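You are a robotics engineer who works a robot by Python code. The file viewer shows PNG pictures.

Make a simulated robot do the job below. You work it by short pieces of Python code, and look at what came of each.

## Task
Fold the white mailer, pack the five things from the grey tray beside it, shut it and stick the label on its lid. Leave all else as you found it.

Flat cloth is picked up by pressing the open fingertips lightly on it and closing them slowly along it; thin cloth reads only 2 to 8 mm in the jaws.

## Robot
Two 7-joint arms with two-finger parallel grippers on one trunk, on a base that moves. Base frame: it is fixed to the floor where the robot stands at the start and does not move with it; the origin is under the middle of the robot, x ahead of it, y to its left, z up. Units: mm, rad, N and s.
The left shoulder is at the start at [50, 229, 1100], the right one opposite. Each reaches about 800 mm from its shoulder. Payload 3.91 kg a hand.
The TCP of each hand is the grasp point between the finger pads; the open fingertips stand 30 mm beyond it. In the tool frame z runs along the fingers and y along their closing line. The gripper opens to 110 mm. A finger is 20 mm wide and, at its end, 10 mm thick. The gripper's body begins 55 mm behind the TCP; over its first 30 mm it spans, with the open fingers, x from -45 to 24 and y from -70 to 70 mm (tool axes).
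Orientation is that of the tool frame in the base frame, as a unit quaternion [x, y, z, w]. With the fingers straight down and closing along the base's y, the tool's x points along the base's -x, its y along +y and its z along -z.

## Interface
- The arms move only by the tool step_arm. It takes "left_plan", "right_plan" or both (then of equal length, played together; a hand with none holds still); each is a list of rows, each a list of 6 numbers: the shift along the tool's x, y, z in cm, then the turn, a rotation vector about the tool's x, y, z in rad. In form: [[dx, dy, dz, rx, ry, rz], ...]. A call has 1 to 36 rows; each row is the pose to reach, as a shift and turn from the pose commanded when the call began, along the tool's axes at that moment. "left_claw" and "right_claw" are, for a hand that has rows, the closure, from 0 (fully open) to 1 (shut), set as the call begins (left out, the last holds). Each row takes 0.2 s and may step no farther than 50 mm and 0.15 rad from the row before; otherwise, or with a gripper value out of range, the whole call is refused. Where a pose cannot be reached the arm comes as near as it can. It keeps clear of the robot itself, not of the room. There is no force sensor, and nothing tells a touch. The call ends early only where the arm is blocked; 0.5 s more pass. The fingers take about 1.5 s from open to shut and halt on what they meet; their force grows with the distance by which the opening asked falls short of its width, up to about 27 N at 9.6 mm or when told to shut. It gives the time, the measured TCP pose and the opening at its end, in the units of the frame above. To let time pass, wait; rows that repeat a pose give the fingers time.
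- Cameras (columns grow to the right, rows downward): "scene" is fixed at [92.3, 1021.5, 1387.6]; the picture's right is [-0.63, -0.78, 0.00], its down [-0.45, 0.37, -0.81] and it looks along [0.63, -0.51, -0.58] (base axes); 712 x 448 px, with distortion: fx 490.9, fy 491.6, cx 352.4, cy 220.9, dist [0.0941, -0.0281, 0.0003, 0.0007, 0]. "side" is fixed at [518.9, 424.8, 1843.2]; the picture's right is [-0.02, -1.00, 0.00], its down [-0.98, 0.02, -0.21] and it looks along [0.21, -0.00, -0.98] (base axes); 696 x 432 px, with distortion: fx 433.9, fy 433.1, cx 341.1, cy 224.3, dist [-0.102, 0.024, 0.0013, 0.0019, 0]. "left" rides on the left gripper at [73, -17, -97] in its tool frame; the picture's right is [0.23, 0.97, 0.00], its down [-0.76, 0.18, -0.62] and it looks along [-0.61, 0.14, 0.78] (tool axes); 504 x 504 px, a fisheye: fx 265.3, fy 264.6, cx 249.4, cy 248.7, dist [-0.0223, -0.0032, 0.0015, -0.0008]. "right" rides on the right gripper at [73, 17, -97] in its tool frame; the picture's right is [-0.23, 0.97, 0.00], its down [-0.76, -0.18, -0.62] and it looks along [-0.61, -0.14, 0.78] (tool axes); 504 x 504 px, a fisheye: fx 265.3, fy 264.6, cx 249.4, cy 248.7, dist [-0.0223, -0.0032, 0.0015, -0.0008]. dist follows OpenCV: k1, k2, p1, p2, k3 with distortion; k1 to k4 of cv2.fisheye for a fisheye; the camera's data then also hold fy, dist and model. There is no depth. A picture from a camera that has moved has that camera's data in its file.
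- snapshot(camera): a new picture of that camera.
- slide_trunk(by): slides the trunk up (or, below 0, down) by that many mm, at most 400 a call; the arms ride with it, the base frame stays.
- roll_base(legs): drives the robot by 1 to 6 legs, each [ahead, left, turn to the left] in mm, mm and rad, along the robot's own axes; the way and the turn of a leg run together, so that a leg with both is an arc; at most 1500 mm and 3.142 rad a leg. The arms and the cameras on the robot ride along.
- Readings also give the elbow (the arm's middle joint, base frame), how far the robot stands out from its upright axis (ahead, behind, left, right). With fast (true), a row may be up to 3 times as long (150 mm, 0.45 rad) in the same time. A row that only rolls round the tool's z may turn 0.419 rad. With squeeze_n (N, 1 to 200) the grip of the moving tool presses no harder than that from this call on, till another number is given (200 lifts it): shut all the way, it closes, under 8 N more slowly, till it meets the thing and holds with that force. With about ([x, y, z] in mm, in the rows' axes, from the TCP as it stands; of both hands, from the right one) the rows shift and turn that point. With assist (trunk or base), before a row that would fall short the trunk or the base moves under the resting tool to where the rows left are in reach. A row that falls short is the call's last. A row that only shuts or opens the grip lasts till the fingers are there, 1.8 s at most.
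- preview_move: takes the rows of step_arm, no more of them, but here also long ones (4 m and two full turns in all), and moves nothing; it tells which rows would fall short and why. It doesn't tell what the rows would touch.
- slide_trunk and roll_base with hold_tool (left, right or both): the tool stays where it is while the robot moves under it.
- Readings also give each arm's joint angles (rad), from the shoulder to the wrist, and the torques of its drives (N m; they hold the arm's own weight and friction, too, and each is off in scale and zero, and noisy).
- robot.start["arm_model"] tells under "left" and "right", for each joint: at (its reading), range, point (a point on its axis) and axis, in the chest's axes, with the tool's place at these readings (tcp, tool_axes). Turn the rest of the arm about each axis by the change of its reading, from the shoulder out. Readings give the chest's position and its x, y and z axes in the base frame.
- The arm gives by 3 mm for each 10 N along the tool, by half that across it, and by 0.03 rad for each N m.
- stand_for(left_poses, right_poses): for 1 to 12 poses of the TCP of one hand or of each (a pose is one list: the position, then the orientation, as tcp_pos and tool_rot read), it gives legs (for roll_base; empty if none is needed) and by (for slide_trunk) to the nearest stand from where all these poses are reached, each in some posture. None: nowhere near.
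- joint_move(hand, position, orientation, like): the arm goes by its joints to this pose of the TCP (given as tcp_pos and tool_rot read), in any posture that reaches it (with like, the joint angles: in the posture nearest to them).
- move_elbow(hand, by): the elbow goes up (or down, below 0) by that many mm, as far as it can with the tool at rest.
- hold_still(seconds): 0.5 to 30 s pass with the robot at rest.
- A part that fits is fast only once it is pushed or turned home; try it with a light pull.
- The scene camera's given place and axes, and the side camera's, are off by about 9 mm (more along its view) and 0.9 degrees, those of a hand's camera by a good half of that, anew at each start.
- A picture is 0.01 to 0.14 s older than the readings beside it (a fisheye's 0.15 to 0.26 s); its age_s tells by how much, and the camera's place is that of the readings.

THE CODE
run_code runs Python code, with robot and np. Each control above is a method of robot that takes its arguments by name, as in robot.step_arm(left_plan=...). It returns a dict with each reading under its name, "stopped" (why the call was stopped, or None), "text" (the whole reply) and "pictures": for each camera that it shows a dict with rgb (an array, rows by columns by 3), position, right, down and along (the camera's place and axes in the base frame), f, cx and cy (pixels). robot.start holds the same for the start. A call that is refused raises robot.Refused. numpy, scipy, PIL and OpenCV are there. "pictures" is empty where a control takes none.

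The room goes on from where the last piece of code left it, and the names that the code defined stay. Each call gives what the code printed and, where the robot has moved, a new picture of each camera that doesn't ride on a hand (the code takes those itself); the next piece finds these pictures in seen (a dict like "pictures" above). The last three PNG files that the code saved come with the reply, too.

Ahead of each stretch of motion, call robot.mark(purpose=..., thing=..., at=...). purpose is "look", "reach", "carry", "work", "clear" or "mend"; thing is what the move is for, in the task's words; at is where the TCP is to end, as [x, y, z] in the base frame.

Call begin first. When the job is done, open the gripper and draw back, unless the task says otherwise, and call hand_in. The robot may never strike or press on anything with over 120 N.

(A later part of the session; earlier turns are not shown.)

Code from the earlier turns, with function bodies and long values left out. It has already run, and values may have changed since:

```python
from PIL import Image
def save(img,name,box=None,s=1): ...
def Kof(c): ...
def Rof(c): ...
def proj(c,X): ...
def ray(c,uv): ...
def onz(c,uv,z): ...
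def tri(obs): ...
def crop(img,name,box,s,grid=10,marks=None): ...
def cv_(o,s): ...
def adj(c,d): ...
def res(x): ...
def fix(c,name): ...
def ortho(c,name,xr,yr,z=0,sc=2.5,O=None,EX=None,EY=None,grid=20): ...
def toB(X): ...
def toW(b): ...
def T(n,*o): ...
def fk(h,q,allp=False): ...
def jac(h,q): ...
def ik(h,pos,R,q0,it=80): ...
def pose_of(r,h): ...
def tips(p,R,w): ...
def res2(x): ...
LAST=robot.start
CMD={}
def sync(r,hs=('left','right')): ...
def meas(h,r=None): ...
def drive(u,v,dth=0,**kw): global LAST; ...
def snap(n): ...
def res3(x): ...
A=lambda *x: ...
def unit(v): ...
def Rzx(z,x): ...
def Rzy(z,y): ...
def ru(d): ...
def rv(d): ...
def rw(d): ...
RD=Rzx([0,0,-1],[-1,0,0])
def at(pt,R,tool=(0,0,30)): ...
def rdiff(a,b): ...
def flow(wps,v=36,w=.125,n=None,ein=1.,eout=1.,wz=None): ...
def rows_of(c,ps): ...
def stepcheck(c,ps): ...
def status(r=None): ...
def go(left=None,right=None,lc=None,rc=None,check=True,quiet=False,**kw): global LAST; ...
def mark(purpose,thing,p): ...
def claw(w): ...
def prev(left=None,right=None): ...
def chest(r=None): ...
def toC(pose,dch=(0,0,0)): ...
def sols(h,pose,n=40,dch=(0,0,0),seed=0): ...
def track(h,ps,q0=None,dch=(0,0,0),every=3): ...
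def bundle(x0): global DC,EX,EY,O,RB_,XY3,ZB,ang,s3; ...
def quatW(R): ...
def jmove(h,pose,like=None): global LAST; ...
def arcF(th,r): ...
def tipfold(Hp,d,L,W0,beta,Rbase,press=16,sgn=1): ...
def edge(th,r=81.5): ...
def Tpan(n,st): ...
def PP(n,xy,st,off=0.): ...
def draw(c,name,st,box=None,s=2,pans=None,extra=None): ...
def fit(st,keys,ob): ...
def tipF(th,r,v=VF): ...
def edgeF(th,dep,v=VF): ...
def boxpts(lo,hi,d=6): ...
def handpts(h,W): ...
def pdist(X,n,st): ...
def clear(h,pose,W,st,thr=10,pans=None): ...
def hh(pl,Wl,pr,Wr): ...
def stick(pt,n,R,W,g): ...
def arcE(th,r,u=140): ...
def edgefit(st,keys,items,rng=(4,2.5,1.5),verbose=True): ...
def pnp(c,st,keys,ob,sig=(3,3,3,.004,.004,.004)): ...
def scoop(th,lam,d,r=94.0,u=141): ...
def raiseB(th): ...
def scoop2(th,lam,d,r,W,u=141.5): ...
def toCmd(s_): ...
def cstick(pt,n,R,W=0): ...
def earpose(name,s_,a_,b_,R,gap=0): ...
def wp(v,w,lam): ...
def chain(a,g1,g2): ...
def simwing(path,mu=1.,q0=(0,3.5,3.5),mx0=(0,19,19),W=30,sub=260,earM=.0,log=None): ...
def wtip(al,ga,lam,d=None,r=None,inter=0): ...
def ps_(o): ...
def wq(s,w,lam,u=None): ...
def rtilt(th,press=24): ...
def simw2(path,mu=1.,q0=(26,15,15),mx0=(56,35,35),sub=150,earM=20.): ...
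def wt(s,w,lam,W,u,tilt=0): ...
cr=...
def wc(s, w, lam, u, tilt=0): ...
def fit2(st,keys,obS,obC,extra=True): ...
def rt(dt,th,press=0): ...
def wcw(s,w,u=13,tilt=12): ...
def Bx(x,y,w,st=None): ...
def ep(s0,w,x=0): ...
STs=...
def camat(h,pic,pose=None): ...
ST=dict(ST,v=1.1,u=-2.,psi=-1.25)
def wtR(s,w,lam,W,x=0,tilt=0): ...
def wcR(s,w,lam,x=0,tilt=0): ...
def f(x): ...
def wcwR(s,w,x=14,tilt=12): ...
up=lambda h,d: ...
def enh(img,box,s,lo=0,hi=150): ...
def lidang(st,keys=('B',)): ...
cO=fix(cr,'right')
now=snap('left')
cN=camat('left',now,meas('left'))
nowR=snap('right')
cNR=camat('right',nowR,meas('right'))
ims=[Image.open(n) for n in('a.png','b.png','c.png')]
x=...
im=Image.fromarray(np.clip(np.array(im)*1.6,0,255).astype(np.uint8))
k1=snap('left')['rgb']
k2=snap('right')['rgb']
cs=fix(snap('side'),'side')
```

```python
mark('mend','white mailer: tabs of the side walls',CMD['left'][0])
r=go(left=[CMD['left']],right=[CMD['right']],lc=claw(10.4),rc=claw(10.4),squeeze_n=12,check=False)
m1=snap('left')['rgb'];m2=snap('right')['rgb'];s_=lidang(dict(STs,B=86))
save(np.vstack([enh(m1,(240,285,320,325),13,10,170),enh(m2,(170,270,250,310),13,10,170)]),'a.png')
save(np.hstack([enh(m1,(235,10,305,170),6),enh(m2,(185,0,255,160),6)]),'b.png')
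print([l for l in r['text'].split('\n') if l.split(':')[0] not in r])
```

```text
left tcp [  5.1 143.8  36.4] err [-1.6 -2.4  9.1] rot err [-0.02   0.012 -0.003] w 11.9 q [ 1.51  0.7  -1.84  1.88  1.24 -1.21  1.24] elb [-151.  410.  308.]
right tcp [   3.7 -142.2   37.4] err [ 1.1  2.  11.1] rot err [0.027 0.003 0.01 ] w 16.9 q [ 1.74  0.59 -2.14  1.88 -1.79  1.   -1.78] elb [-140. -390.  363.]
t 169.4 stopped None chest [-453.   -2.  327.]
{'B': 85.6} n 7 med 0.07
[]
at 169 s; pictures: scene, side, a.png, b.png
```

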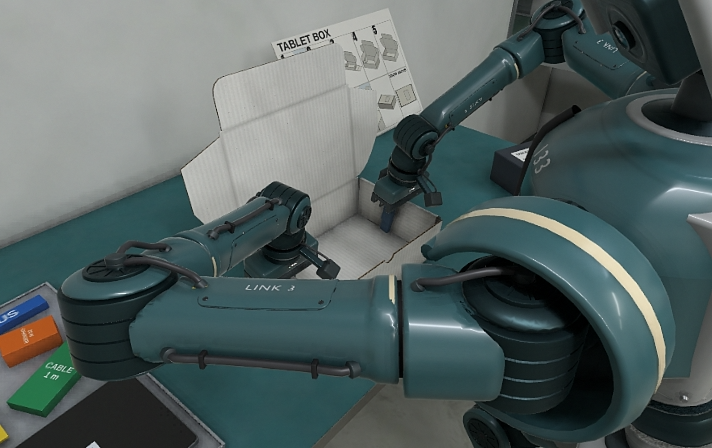

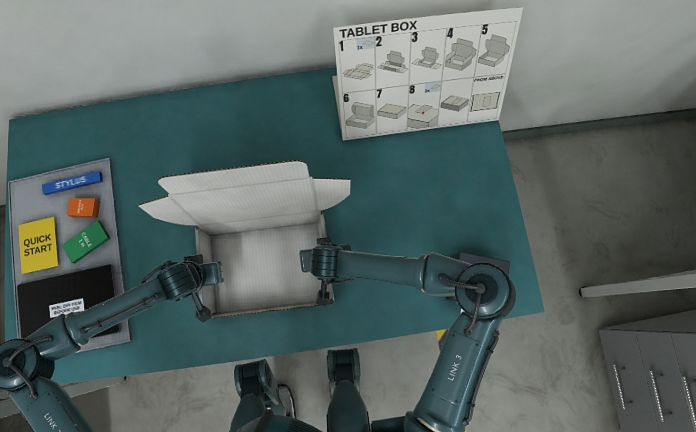

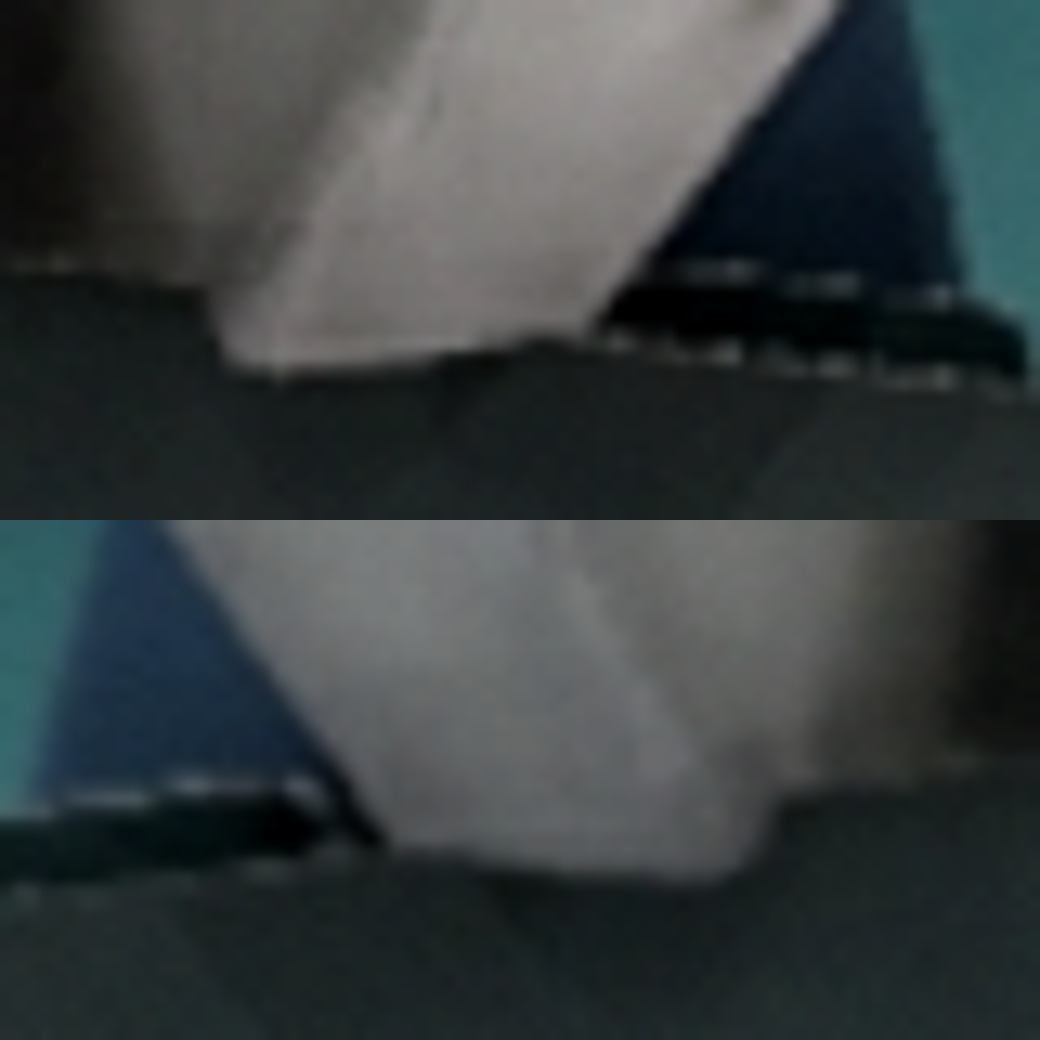

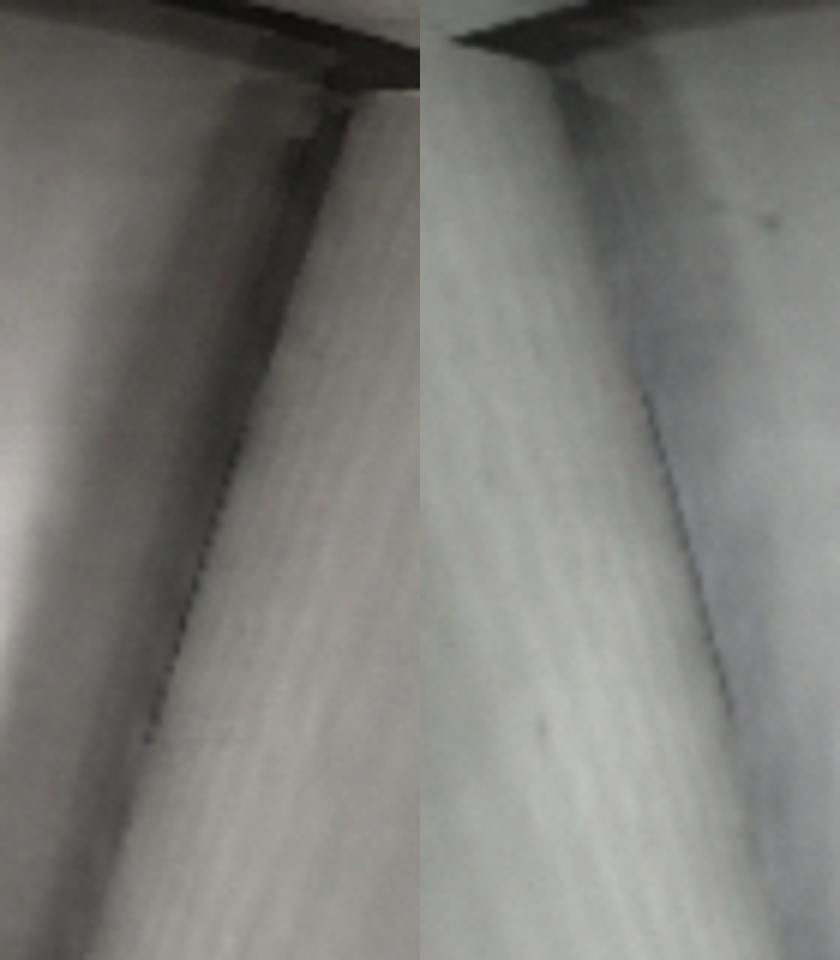

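```python
r=go(left=[CMD['left']],right=[CMD['right']],lc=claw(4),rc=claw(4),squeeze_n=20,check=False)
m1=snap('left')['rgb'];m2=snap('right')['rgb'];s_=lidang(dict(STs,B=86))
save(np.vstack([enh(m1,(240,285,320,325),13,10,170),enh(m2,(170,270,250,310),13,10,170)]),'a.png')
save(np.hstack([enh(m1,(235,10,305,170),6),enh(m2,(185,0,255,160),6)]),'b.png')
print([l for l in r['text'].split('\n') if l.split(':')[0] not in r])
```

```text
left tcp [  5.9 144.9  37.1] err [-0.9 -1.2  9.8] rot err [-0.008  0.013 -0.   ] w 9.7 q [ 1.51  0.69 -1.84  1.87  1.24 -1.21  1.25] elb [-148.  409.  304.]
right tcp [   1.6 -144.7   37. ] err [-1.  -0.6 10.7] rot err [0.007 0.004 0.002] w 12.2 q [ 1.75  0.58 -2.15  1.87 -1.79  1.01 -1.76] elb [-136. -388.  370.]
t 170.4 stopped None chest [-454.   -2.  330.]
{'B': 85.6} n 7 med 0.11
[]
at 171 s; pictures: scene, side, a.png, b.png
```

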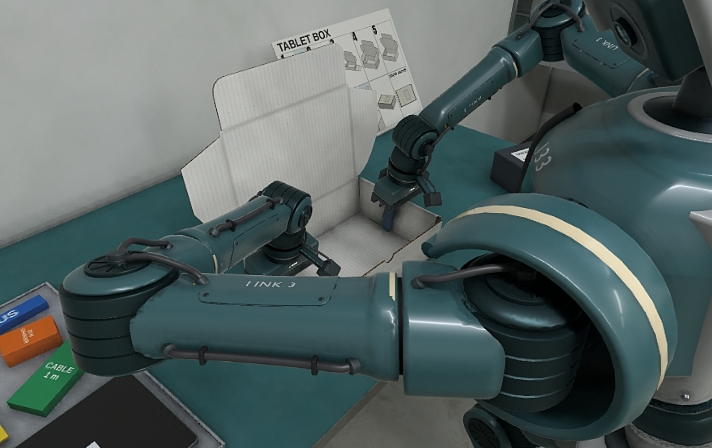

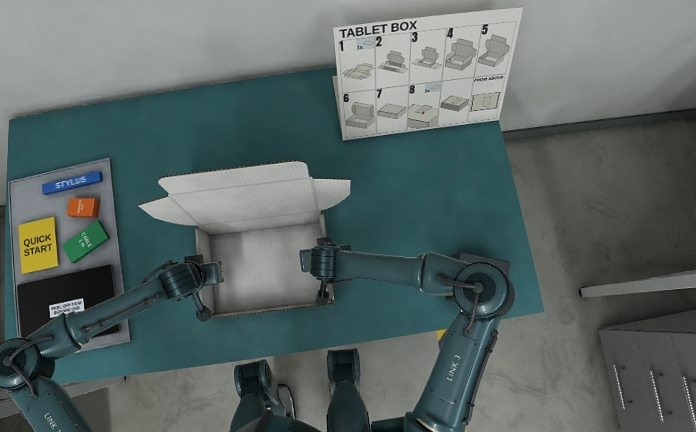

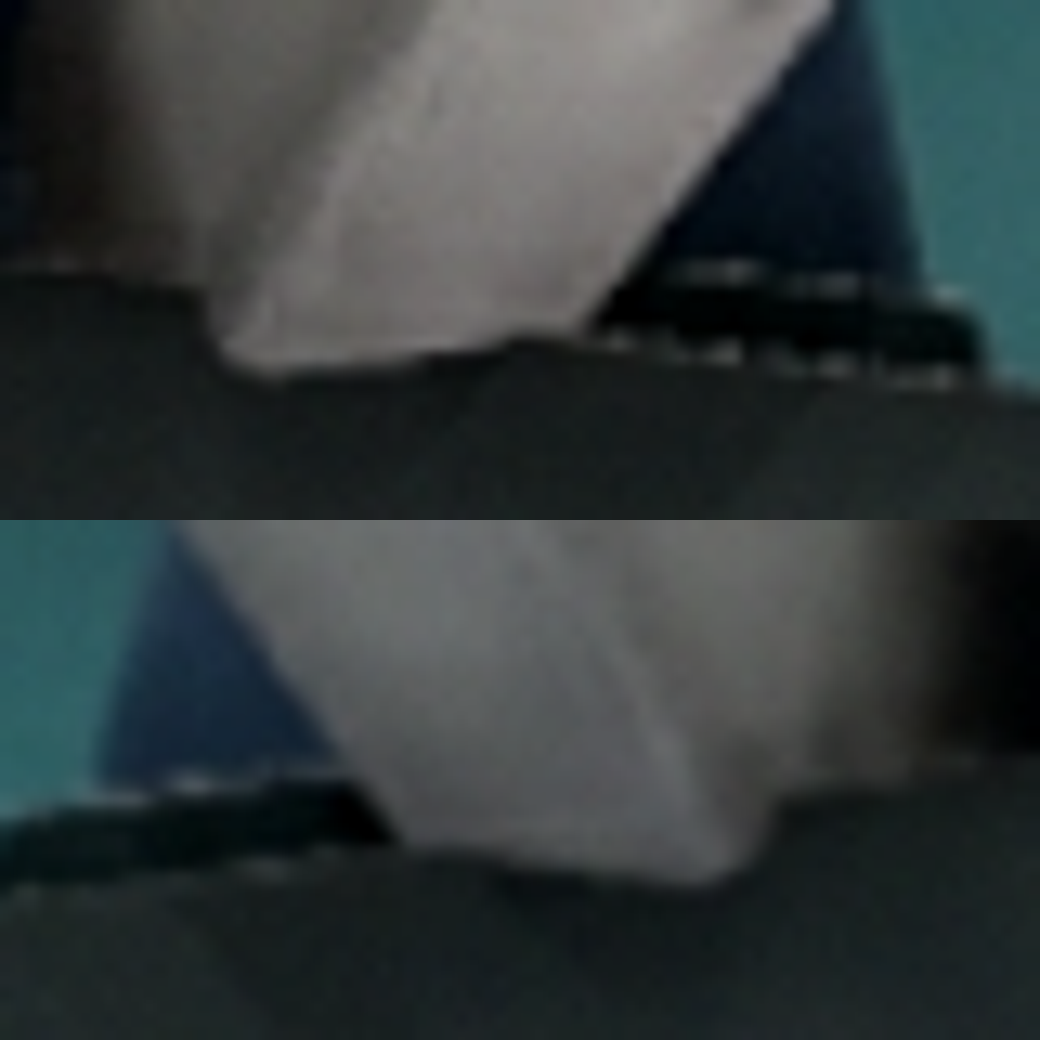

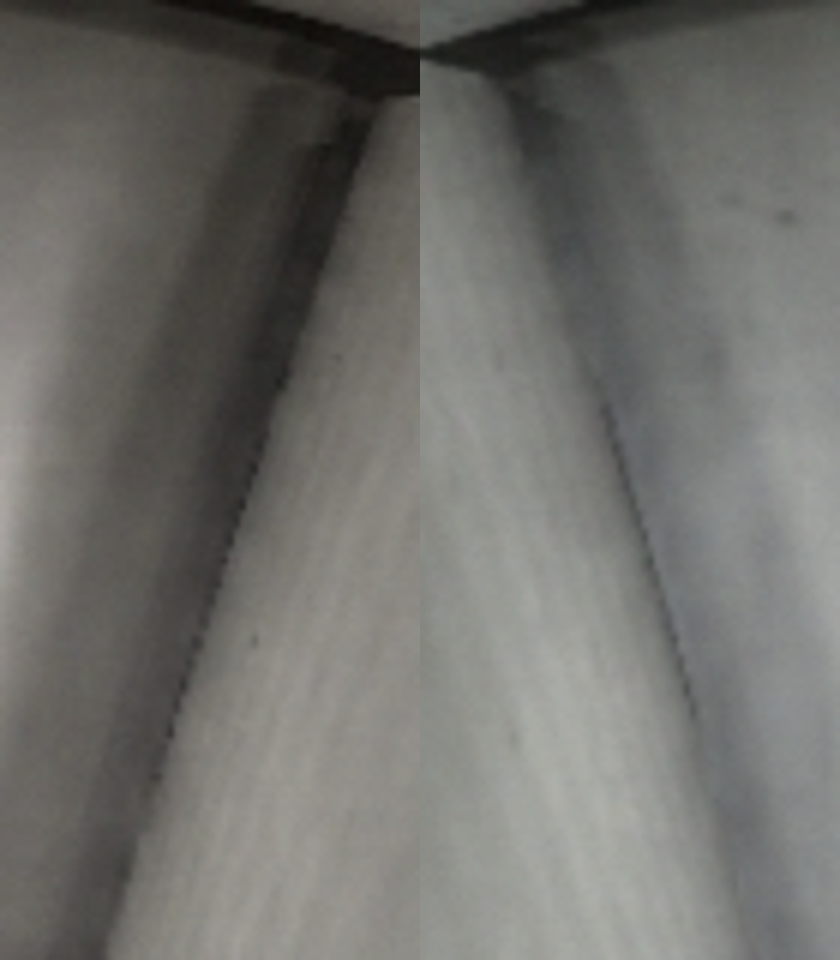

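```python
r=go(left=[CMD['left']],right=[CMD['right']],lc=1,rc=1,squeeze_n=200,check=False)
def lookw():
    global m1,m2
    m1=snap('left')['rgb'];m2=snap('right')['rgb'];lidang(dict(STs,B=86))
    save(np.vstack([enh(m1,(240,285,320,325),13,10,170),enh(m2,(170,270,250,310),13,10,170)]),'a.png')
    save(np.hstack([enh(m1,(235,10,305,170),6),enh(m2,(185,0,255,160),6)]),'b.png')
    print([l for l in LAST['text'].split('\n') if l.split(':')[0] not in LAST])
lookw()
```

```text
left tcp [  5.9 145.3  37.1] err [-0.8 -0.9  9.8] rot err [-0.002  0.013 -0.003] w 9.0 q [ 1.51  0.69 -1.84  1.87  1.24 -1.22  1.25] elb [-148.  410.  309.]
right tcp [   3.3 -145.3   36.7] err [ 0.7 -1.1 10.4] rot err [ 0.004  0.005 -0.005] w 8.9 q [ 1.75  0.58 -2.15  1.87 -1.79  1.02 -1.76] elb [-136. -388.  370.]
t 171.1 stopped None chest [-454.   -2.  330.]
{'B': 85.71} n 7 med 0.11
[]
at 171 s; pictures: scene, side, a.png, b.png
```

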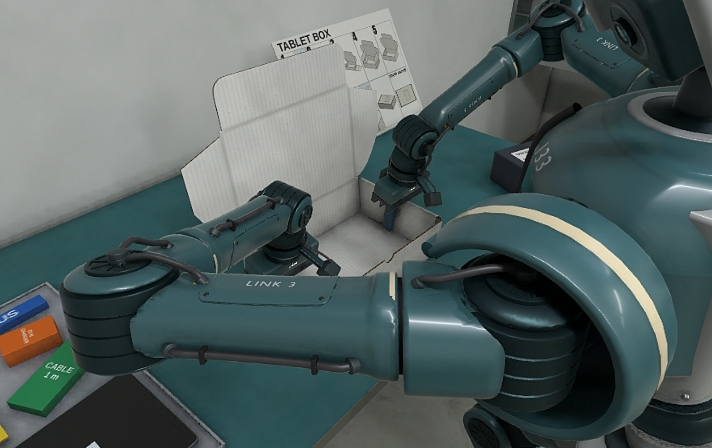

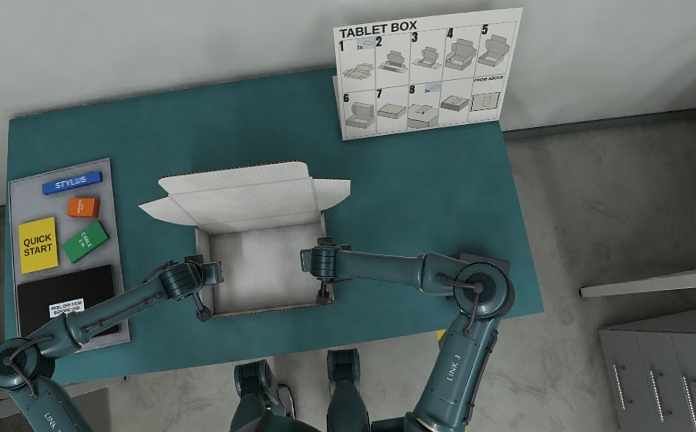

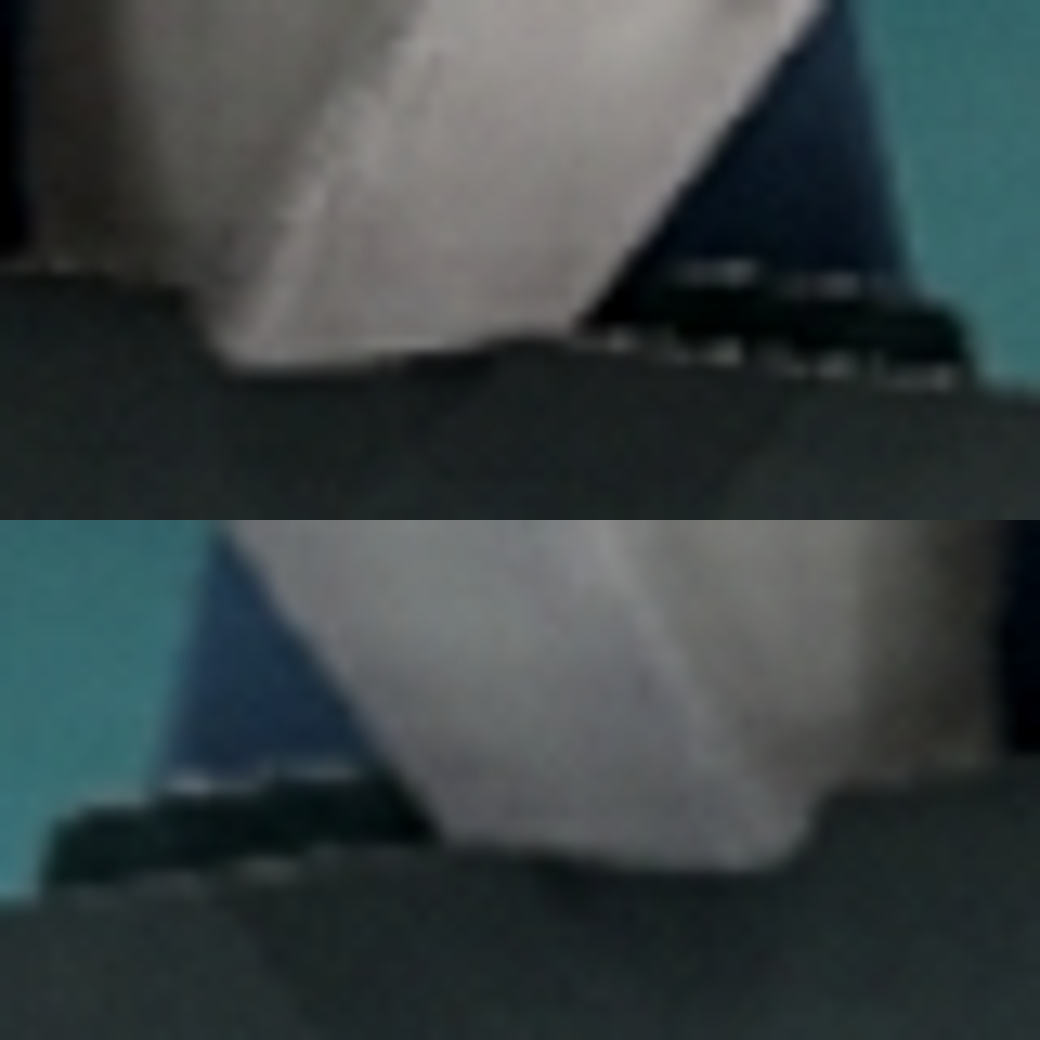

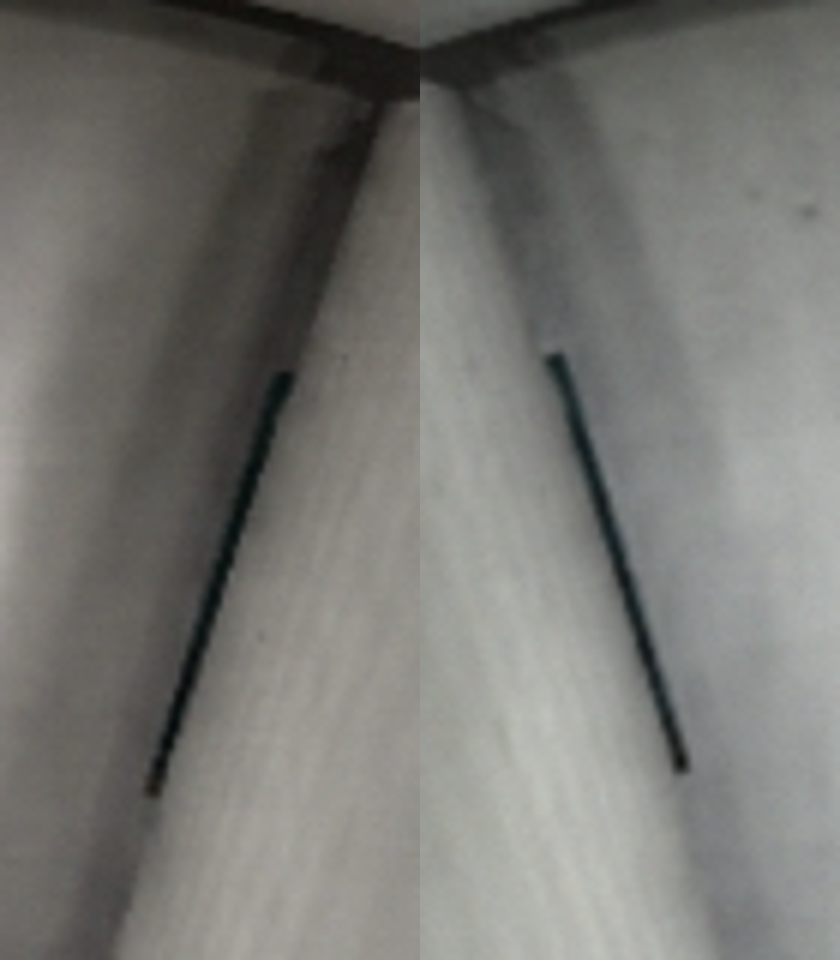

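```python
r=go(left=[CMD['left']]*3,right=[CMD['right']]*3,squeeze_n=4,check=False)
lookw()
```

```text
left tcp [  6.  145.3  36.6] err [-0.7 -0.9  9.3] rot err [-0.004  0.011 -0.002] w 9.2 q [ 1.51  0.69 -1.84  1.87  1.23 -1.22  1.25] elb [-148.  410.  309.]
right tcp [   3.4 -145.    36.5] err [ 0.8 -0.8 10.2] rot err [ 0.     0.005 -0.005] w 9.6 q [ 1.75  0.58 -2.15  1.87 -1.79  1.02 -1.75] elb [-135. -387.  367.]
t 171.8 stopped None chest [-454.   -2.  330.]
{'B': 85.83} n 7 med 0.19
[]
at 173 s; pictures: scene, side, a.png, b.png
```

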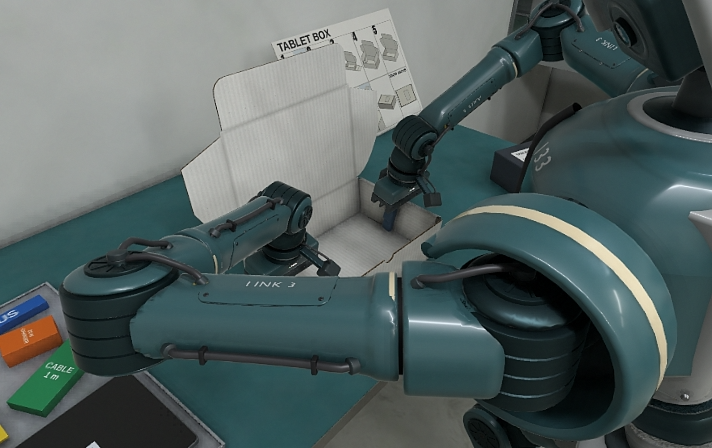

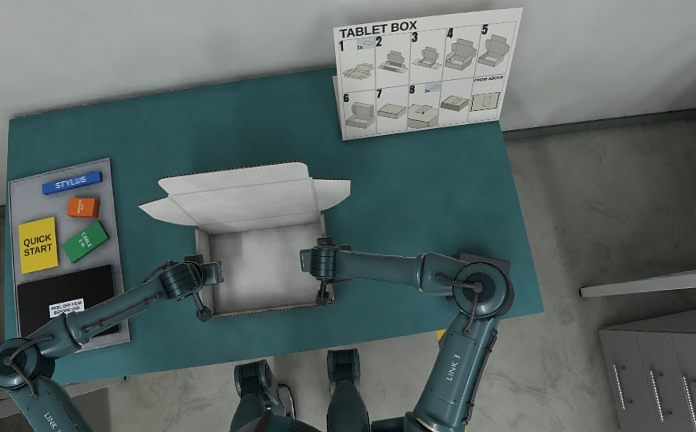

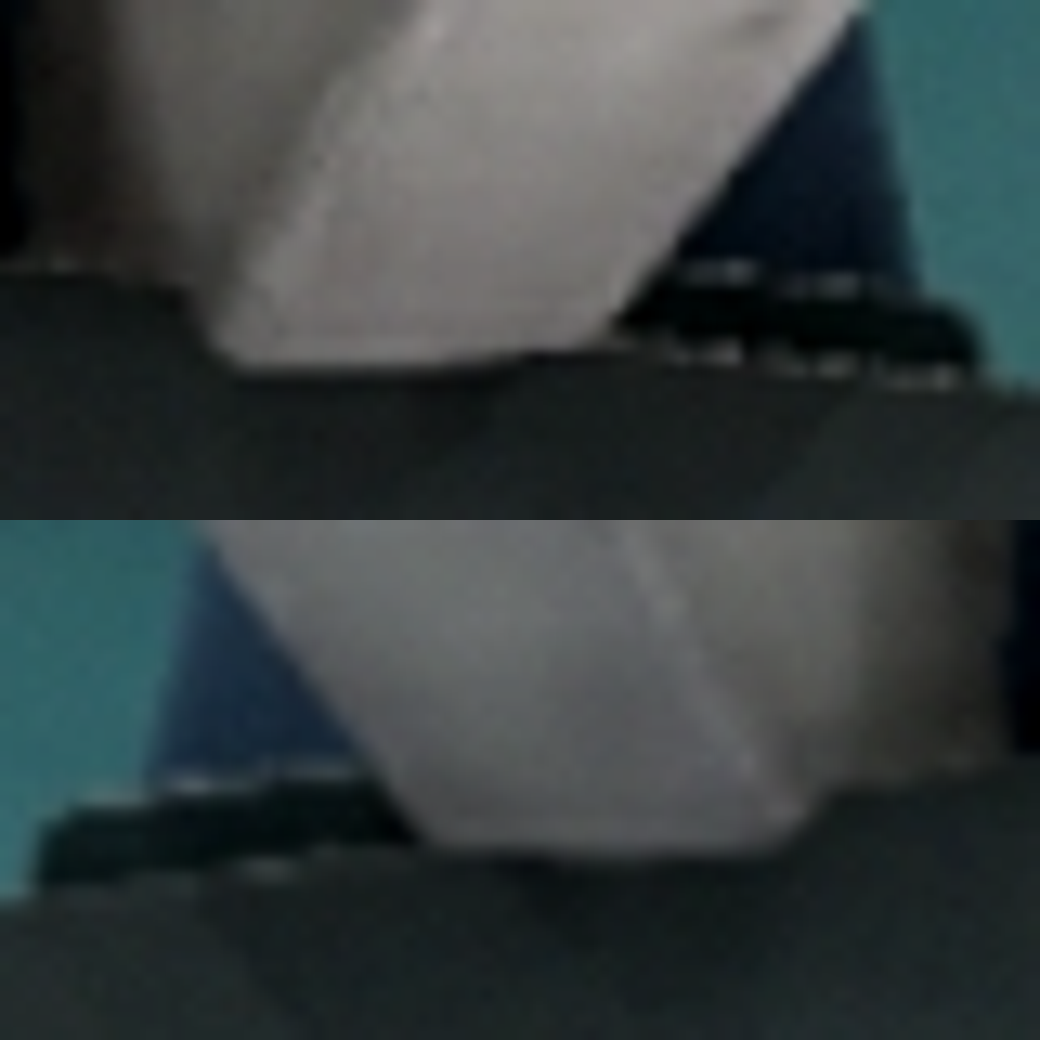

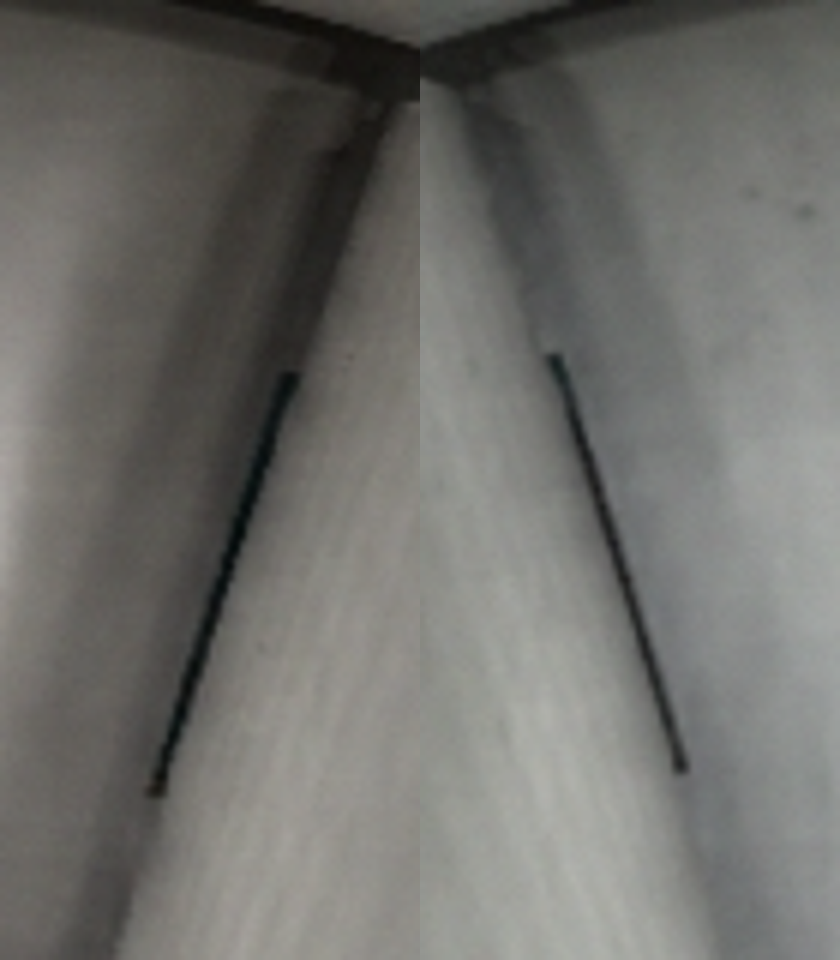

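```python
r=go(left=[CMD['left']],right=[CMD['right']],lc=claw(20),rc=claw(20),check=False)
lookw();save(np.hstack([m1,m2]),'c.png',None,1.5)
```

```text
left tcp [  4.8 144.9  35.8] err [-2.  -1.2  8.5] rot err [ 0.     0.013 -0.001] w 20.5 q [ 1.51  0.69 -1.84  1.87  1.24 -1.22  1.25] elb [-148.  410.  309.]
right tcp [   3.2 -144.6   38.1] err [ 0.6 -0.5 11.8] rot err [0.009 0.004 0.002] w 19.5 q [ 1.75  0.58 -2.15  1.87 -1.79  1.01 -1.76] elb [-137. -386.  367.]
t 173.1 stopped None chest [-454.   -2.  330.]
{'B': 85.87} n 7 med 0.1
[]
at 173 s; pictures: scene, side, a.png, b.png, c.png
```

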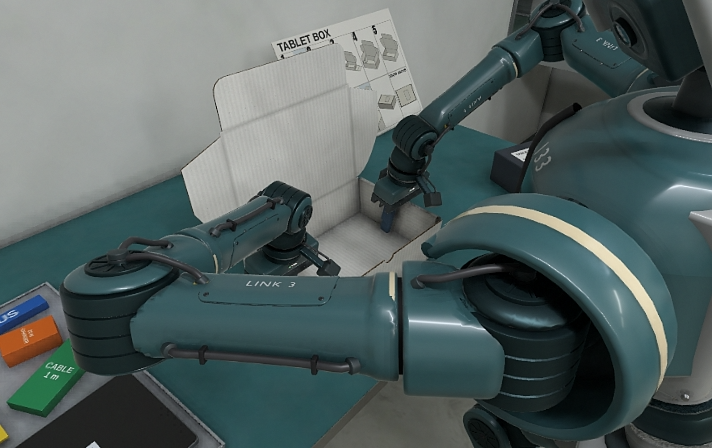

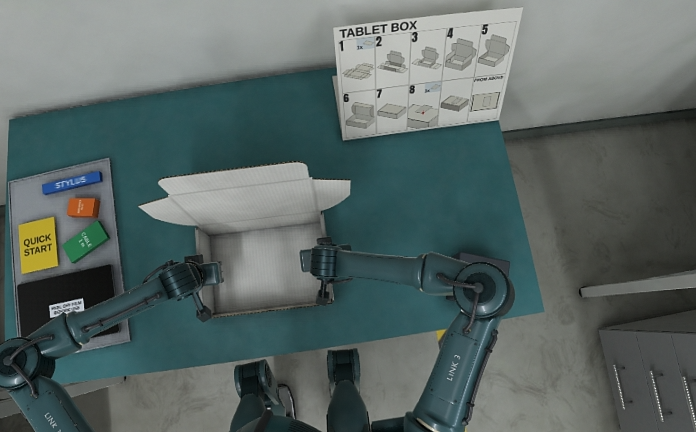

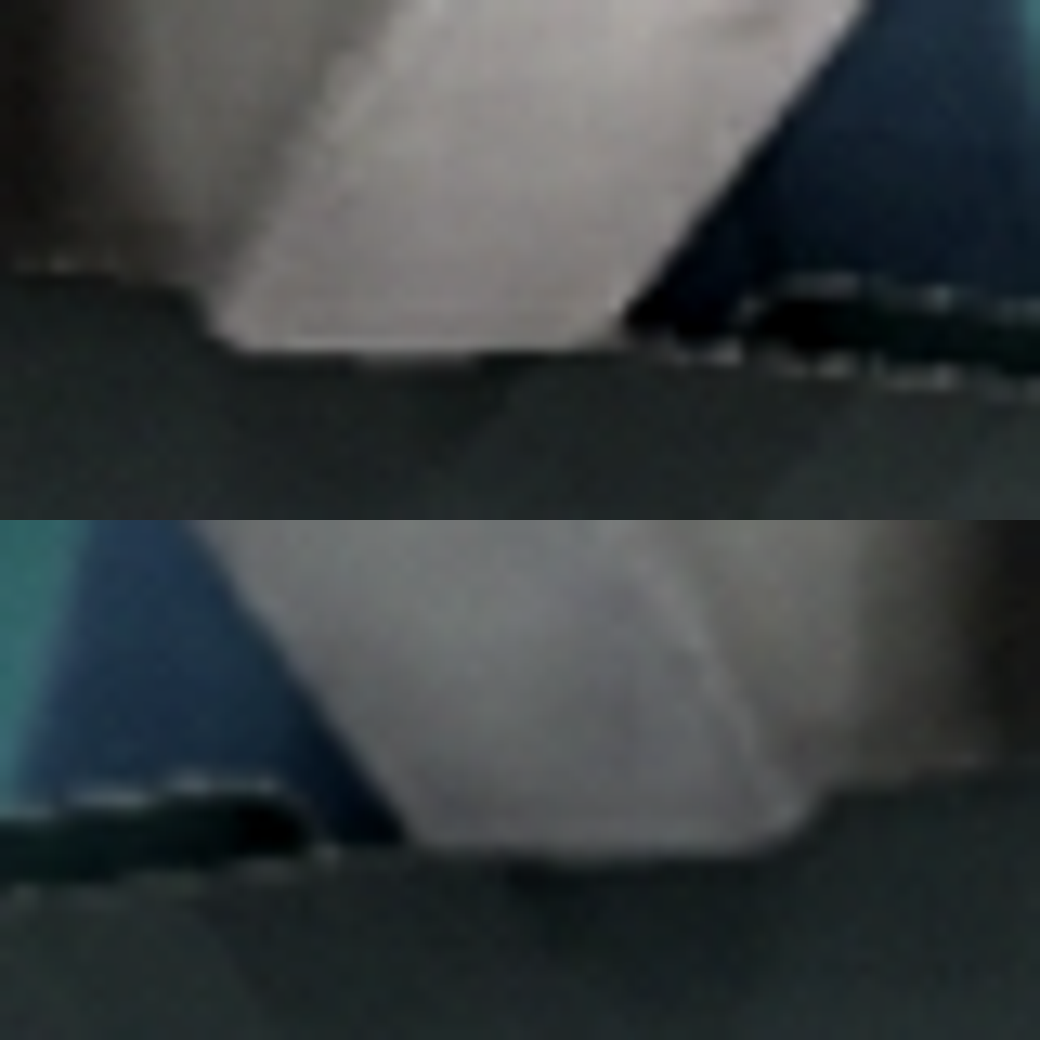

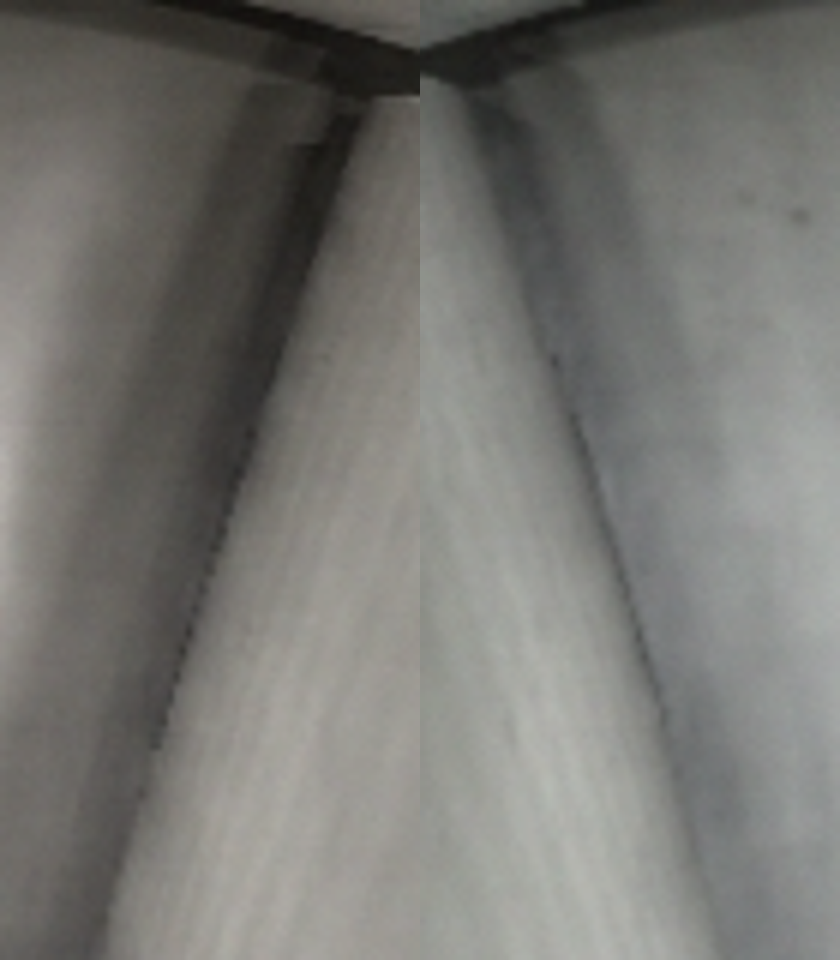

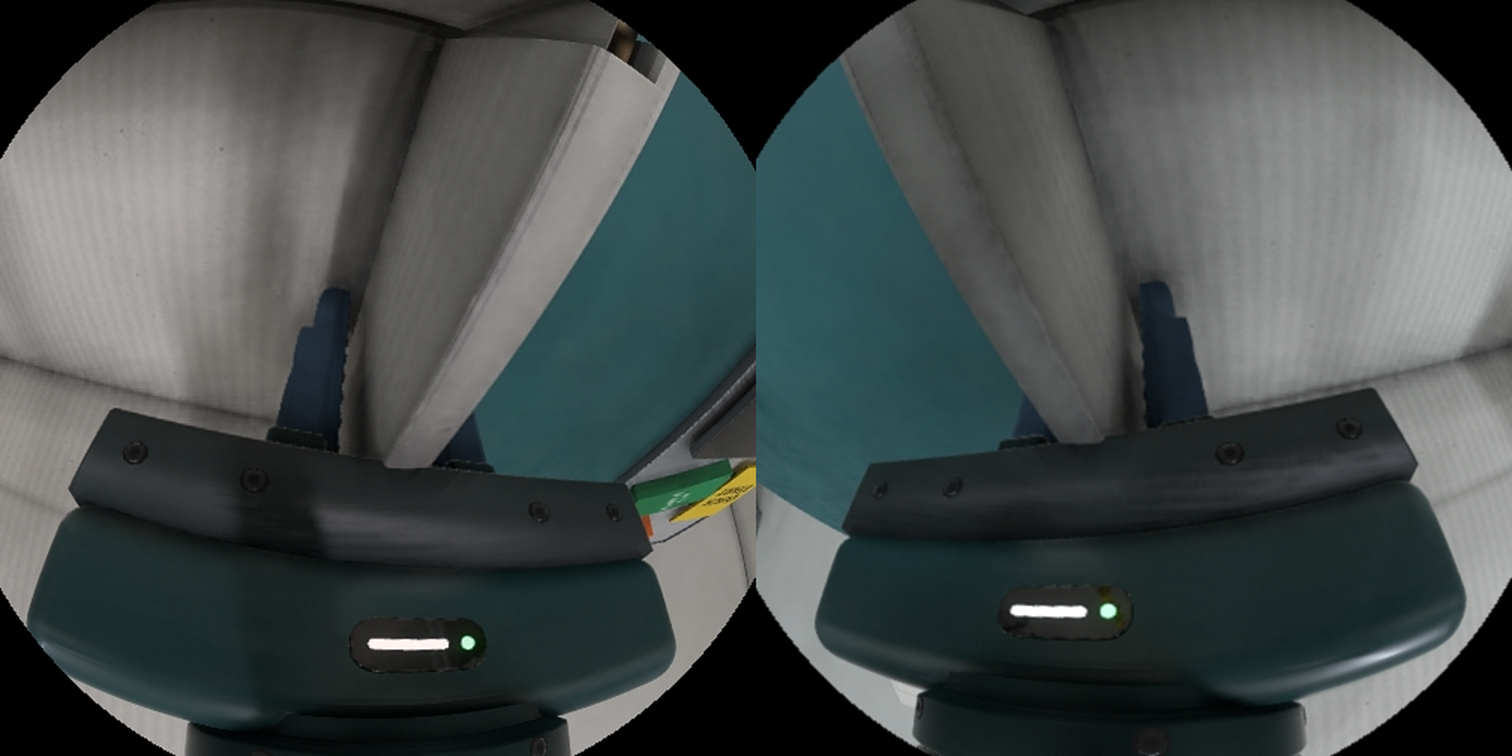

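```python
def rock(h,lean,dt,dz,base):
    g=1 if h=='left' else -1;p,R=base;tp=A(24,-g*1.7,-55);Pc=p+R@tp
    R2=rw(ST['psi'])@ru(g*lean)@rv(-(12+dt))@RD
    return at(Pc-A(0,0,dz),R2,tp)
bL,bR=CMD['left'],CMD['right']
for h,b_ in(('left',bL),('right',bR)):
    g=1 if h=='left' else -1
    p_=rock(h,12,5.5,0,b_);real=(p_[0]+A(0,0,10),p_[1])
    print(h,'T pad edge',(real[0]+real[1]@A(10,-g*23,30)).round(1),'T back',(real[0]+real[1]@A(10,-g*33,30)).round(1),'N root',(real[0]+real[1]@A(0,g*23,-50)).round(1),'cam',(real[0]+real[1]@A(84.4,-g*32,-87.7)).round(1))
r=go(left=[bL]+[rock('left',l_,t_,z_,bL) for l_,t_,z_ in[(2,2,0),(6,4.5,.5),(10,5.5,1),(12,6,1.5)]],right=[bR]+[rock('right',l_,t_,z_,bR) for l_,t_,z_ in[(2,2,0),(6,4.5,0),(10,5.5,.3),(12,6,.5)]],lc=claw(46),rc=claw(46),squeeze_n=200)
lookw();save(np.hstack([m1,m2]),'c.png',None,1.5)
```

```text
left T pad edge [ 10.6 139.5   6.5] T back [ 10.4 129.7   4.5] N root [ -3.3 168.3  93.7] cam [-96.3 114.3  92.6]
right T pad edge [   6.7 -137.7    5.5] T back [   7.  -127.9    3.5] N root [  -8.4 -165.9   92.7] cam [ -99.  -107.9   91.6]
left 5 rows; step [4.021 0.082] | right 5 rows; step [4.231 0.082] | every row is in reach
left tcp [ 11.  153.5  41.6] err [-0.9 -1.8 10.5] rot err [-0.018  0.017  0.005] w 46.6 q [ 1.54  0.62 -1.9   1.9   1.09 -1.36  1.35] elb [-135.  387.  314.]
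right tcp [   7.2 -153.7   41.5] err [-0.1 -0.2 10.4] rot err [0.022 0.013 0.005] w 45.3 q [ 1.78  0.48 -2.2   1.89 -1.91  1.16 -1.64] elb [-123. -364.  379.]
t 175.0 stopped None chest [-453.   -2.  330.]
{'B': 85.88} n 7 med 0.11
[]
at 175 s; pictures: scene, side, a.png, b.png, c.png
```

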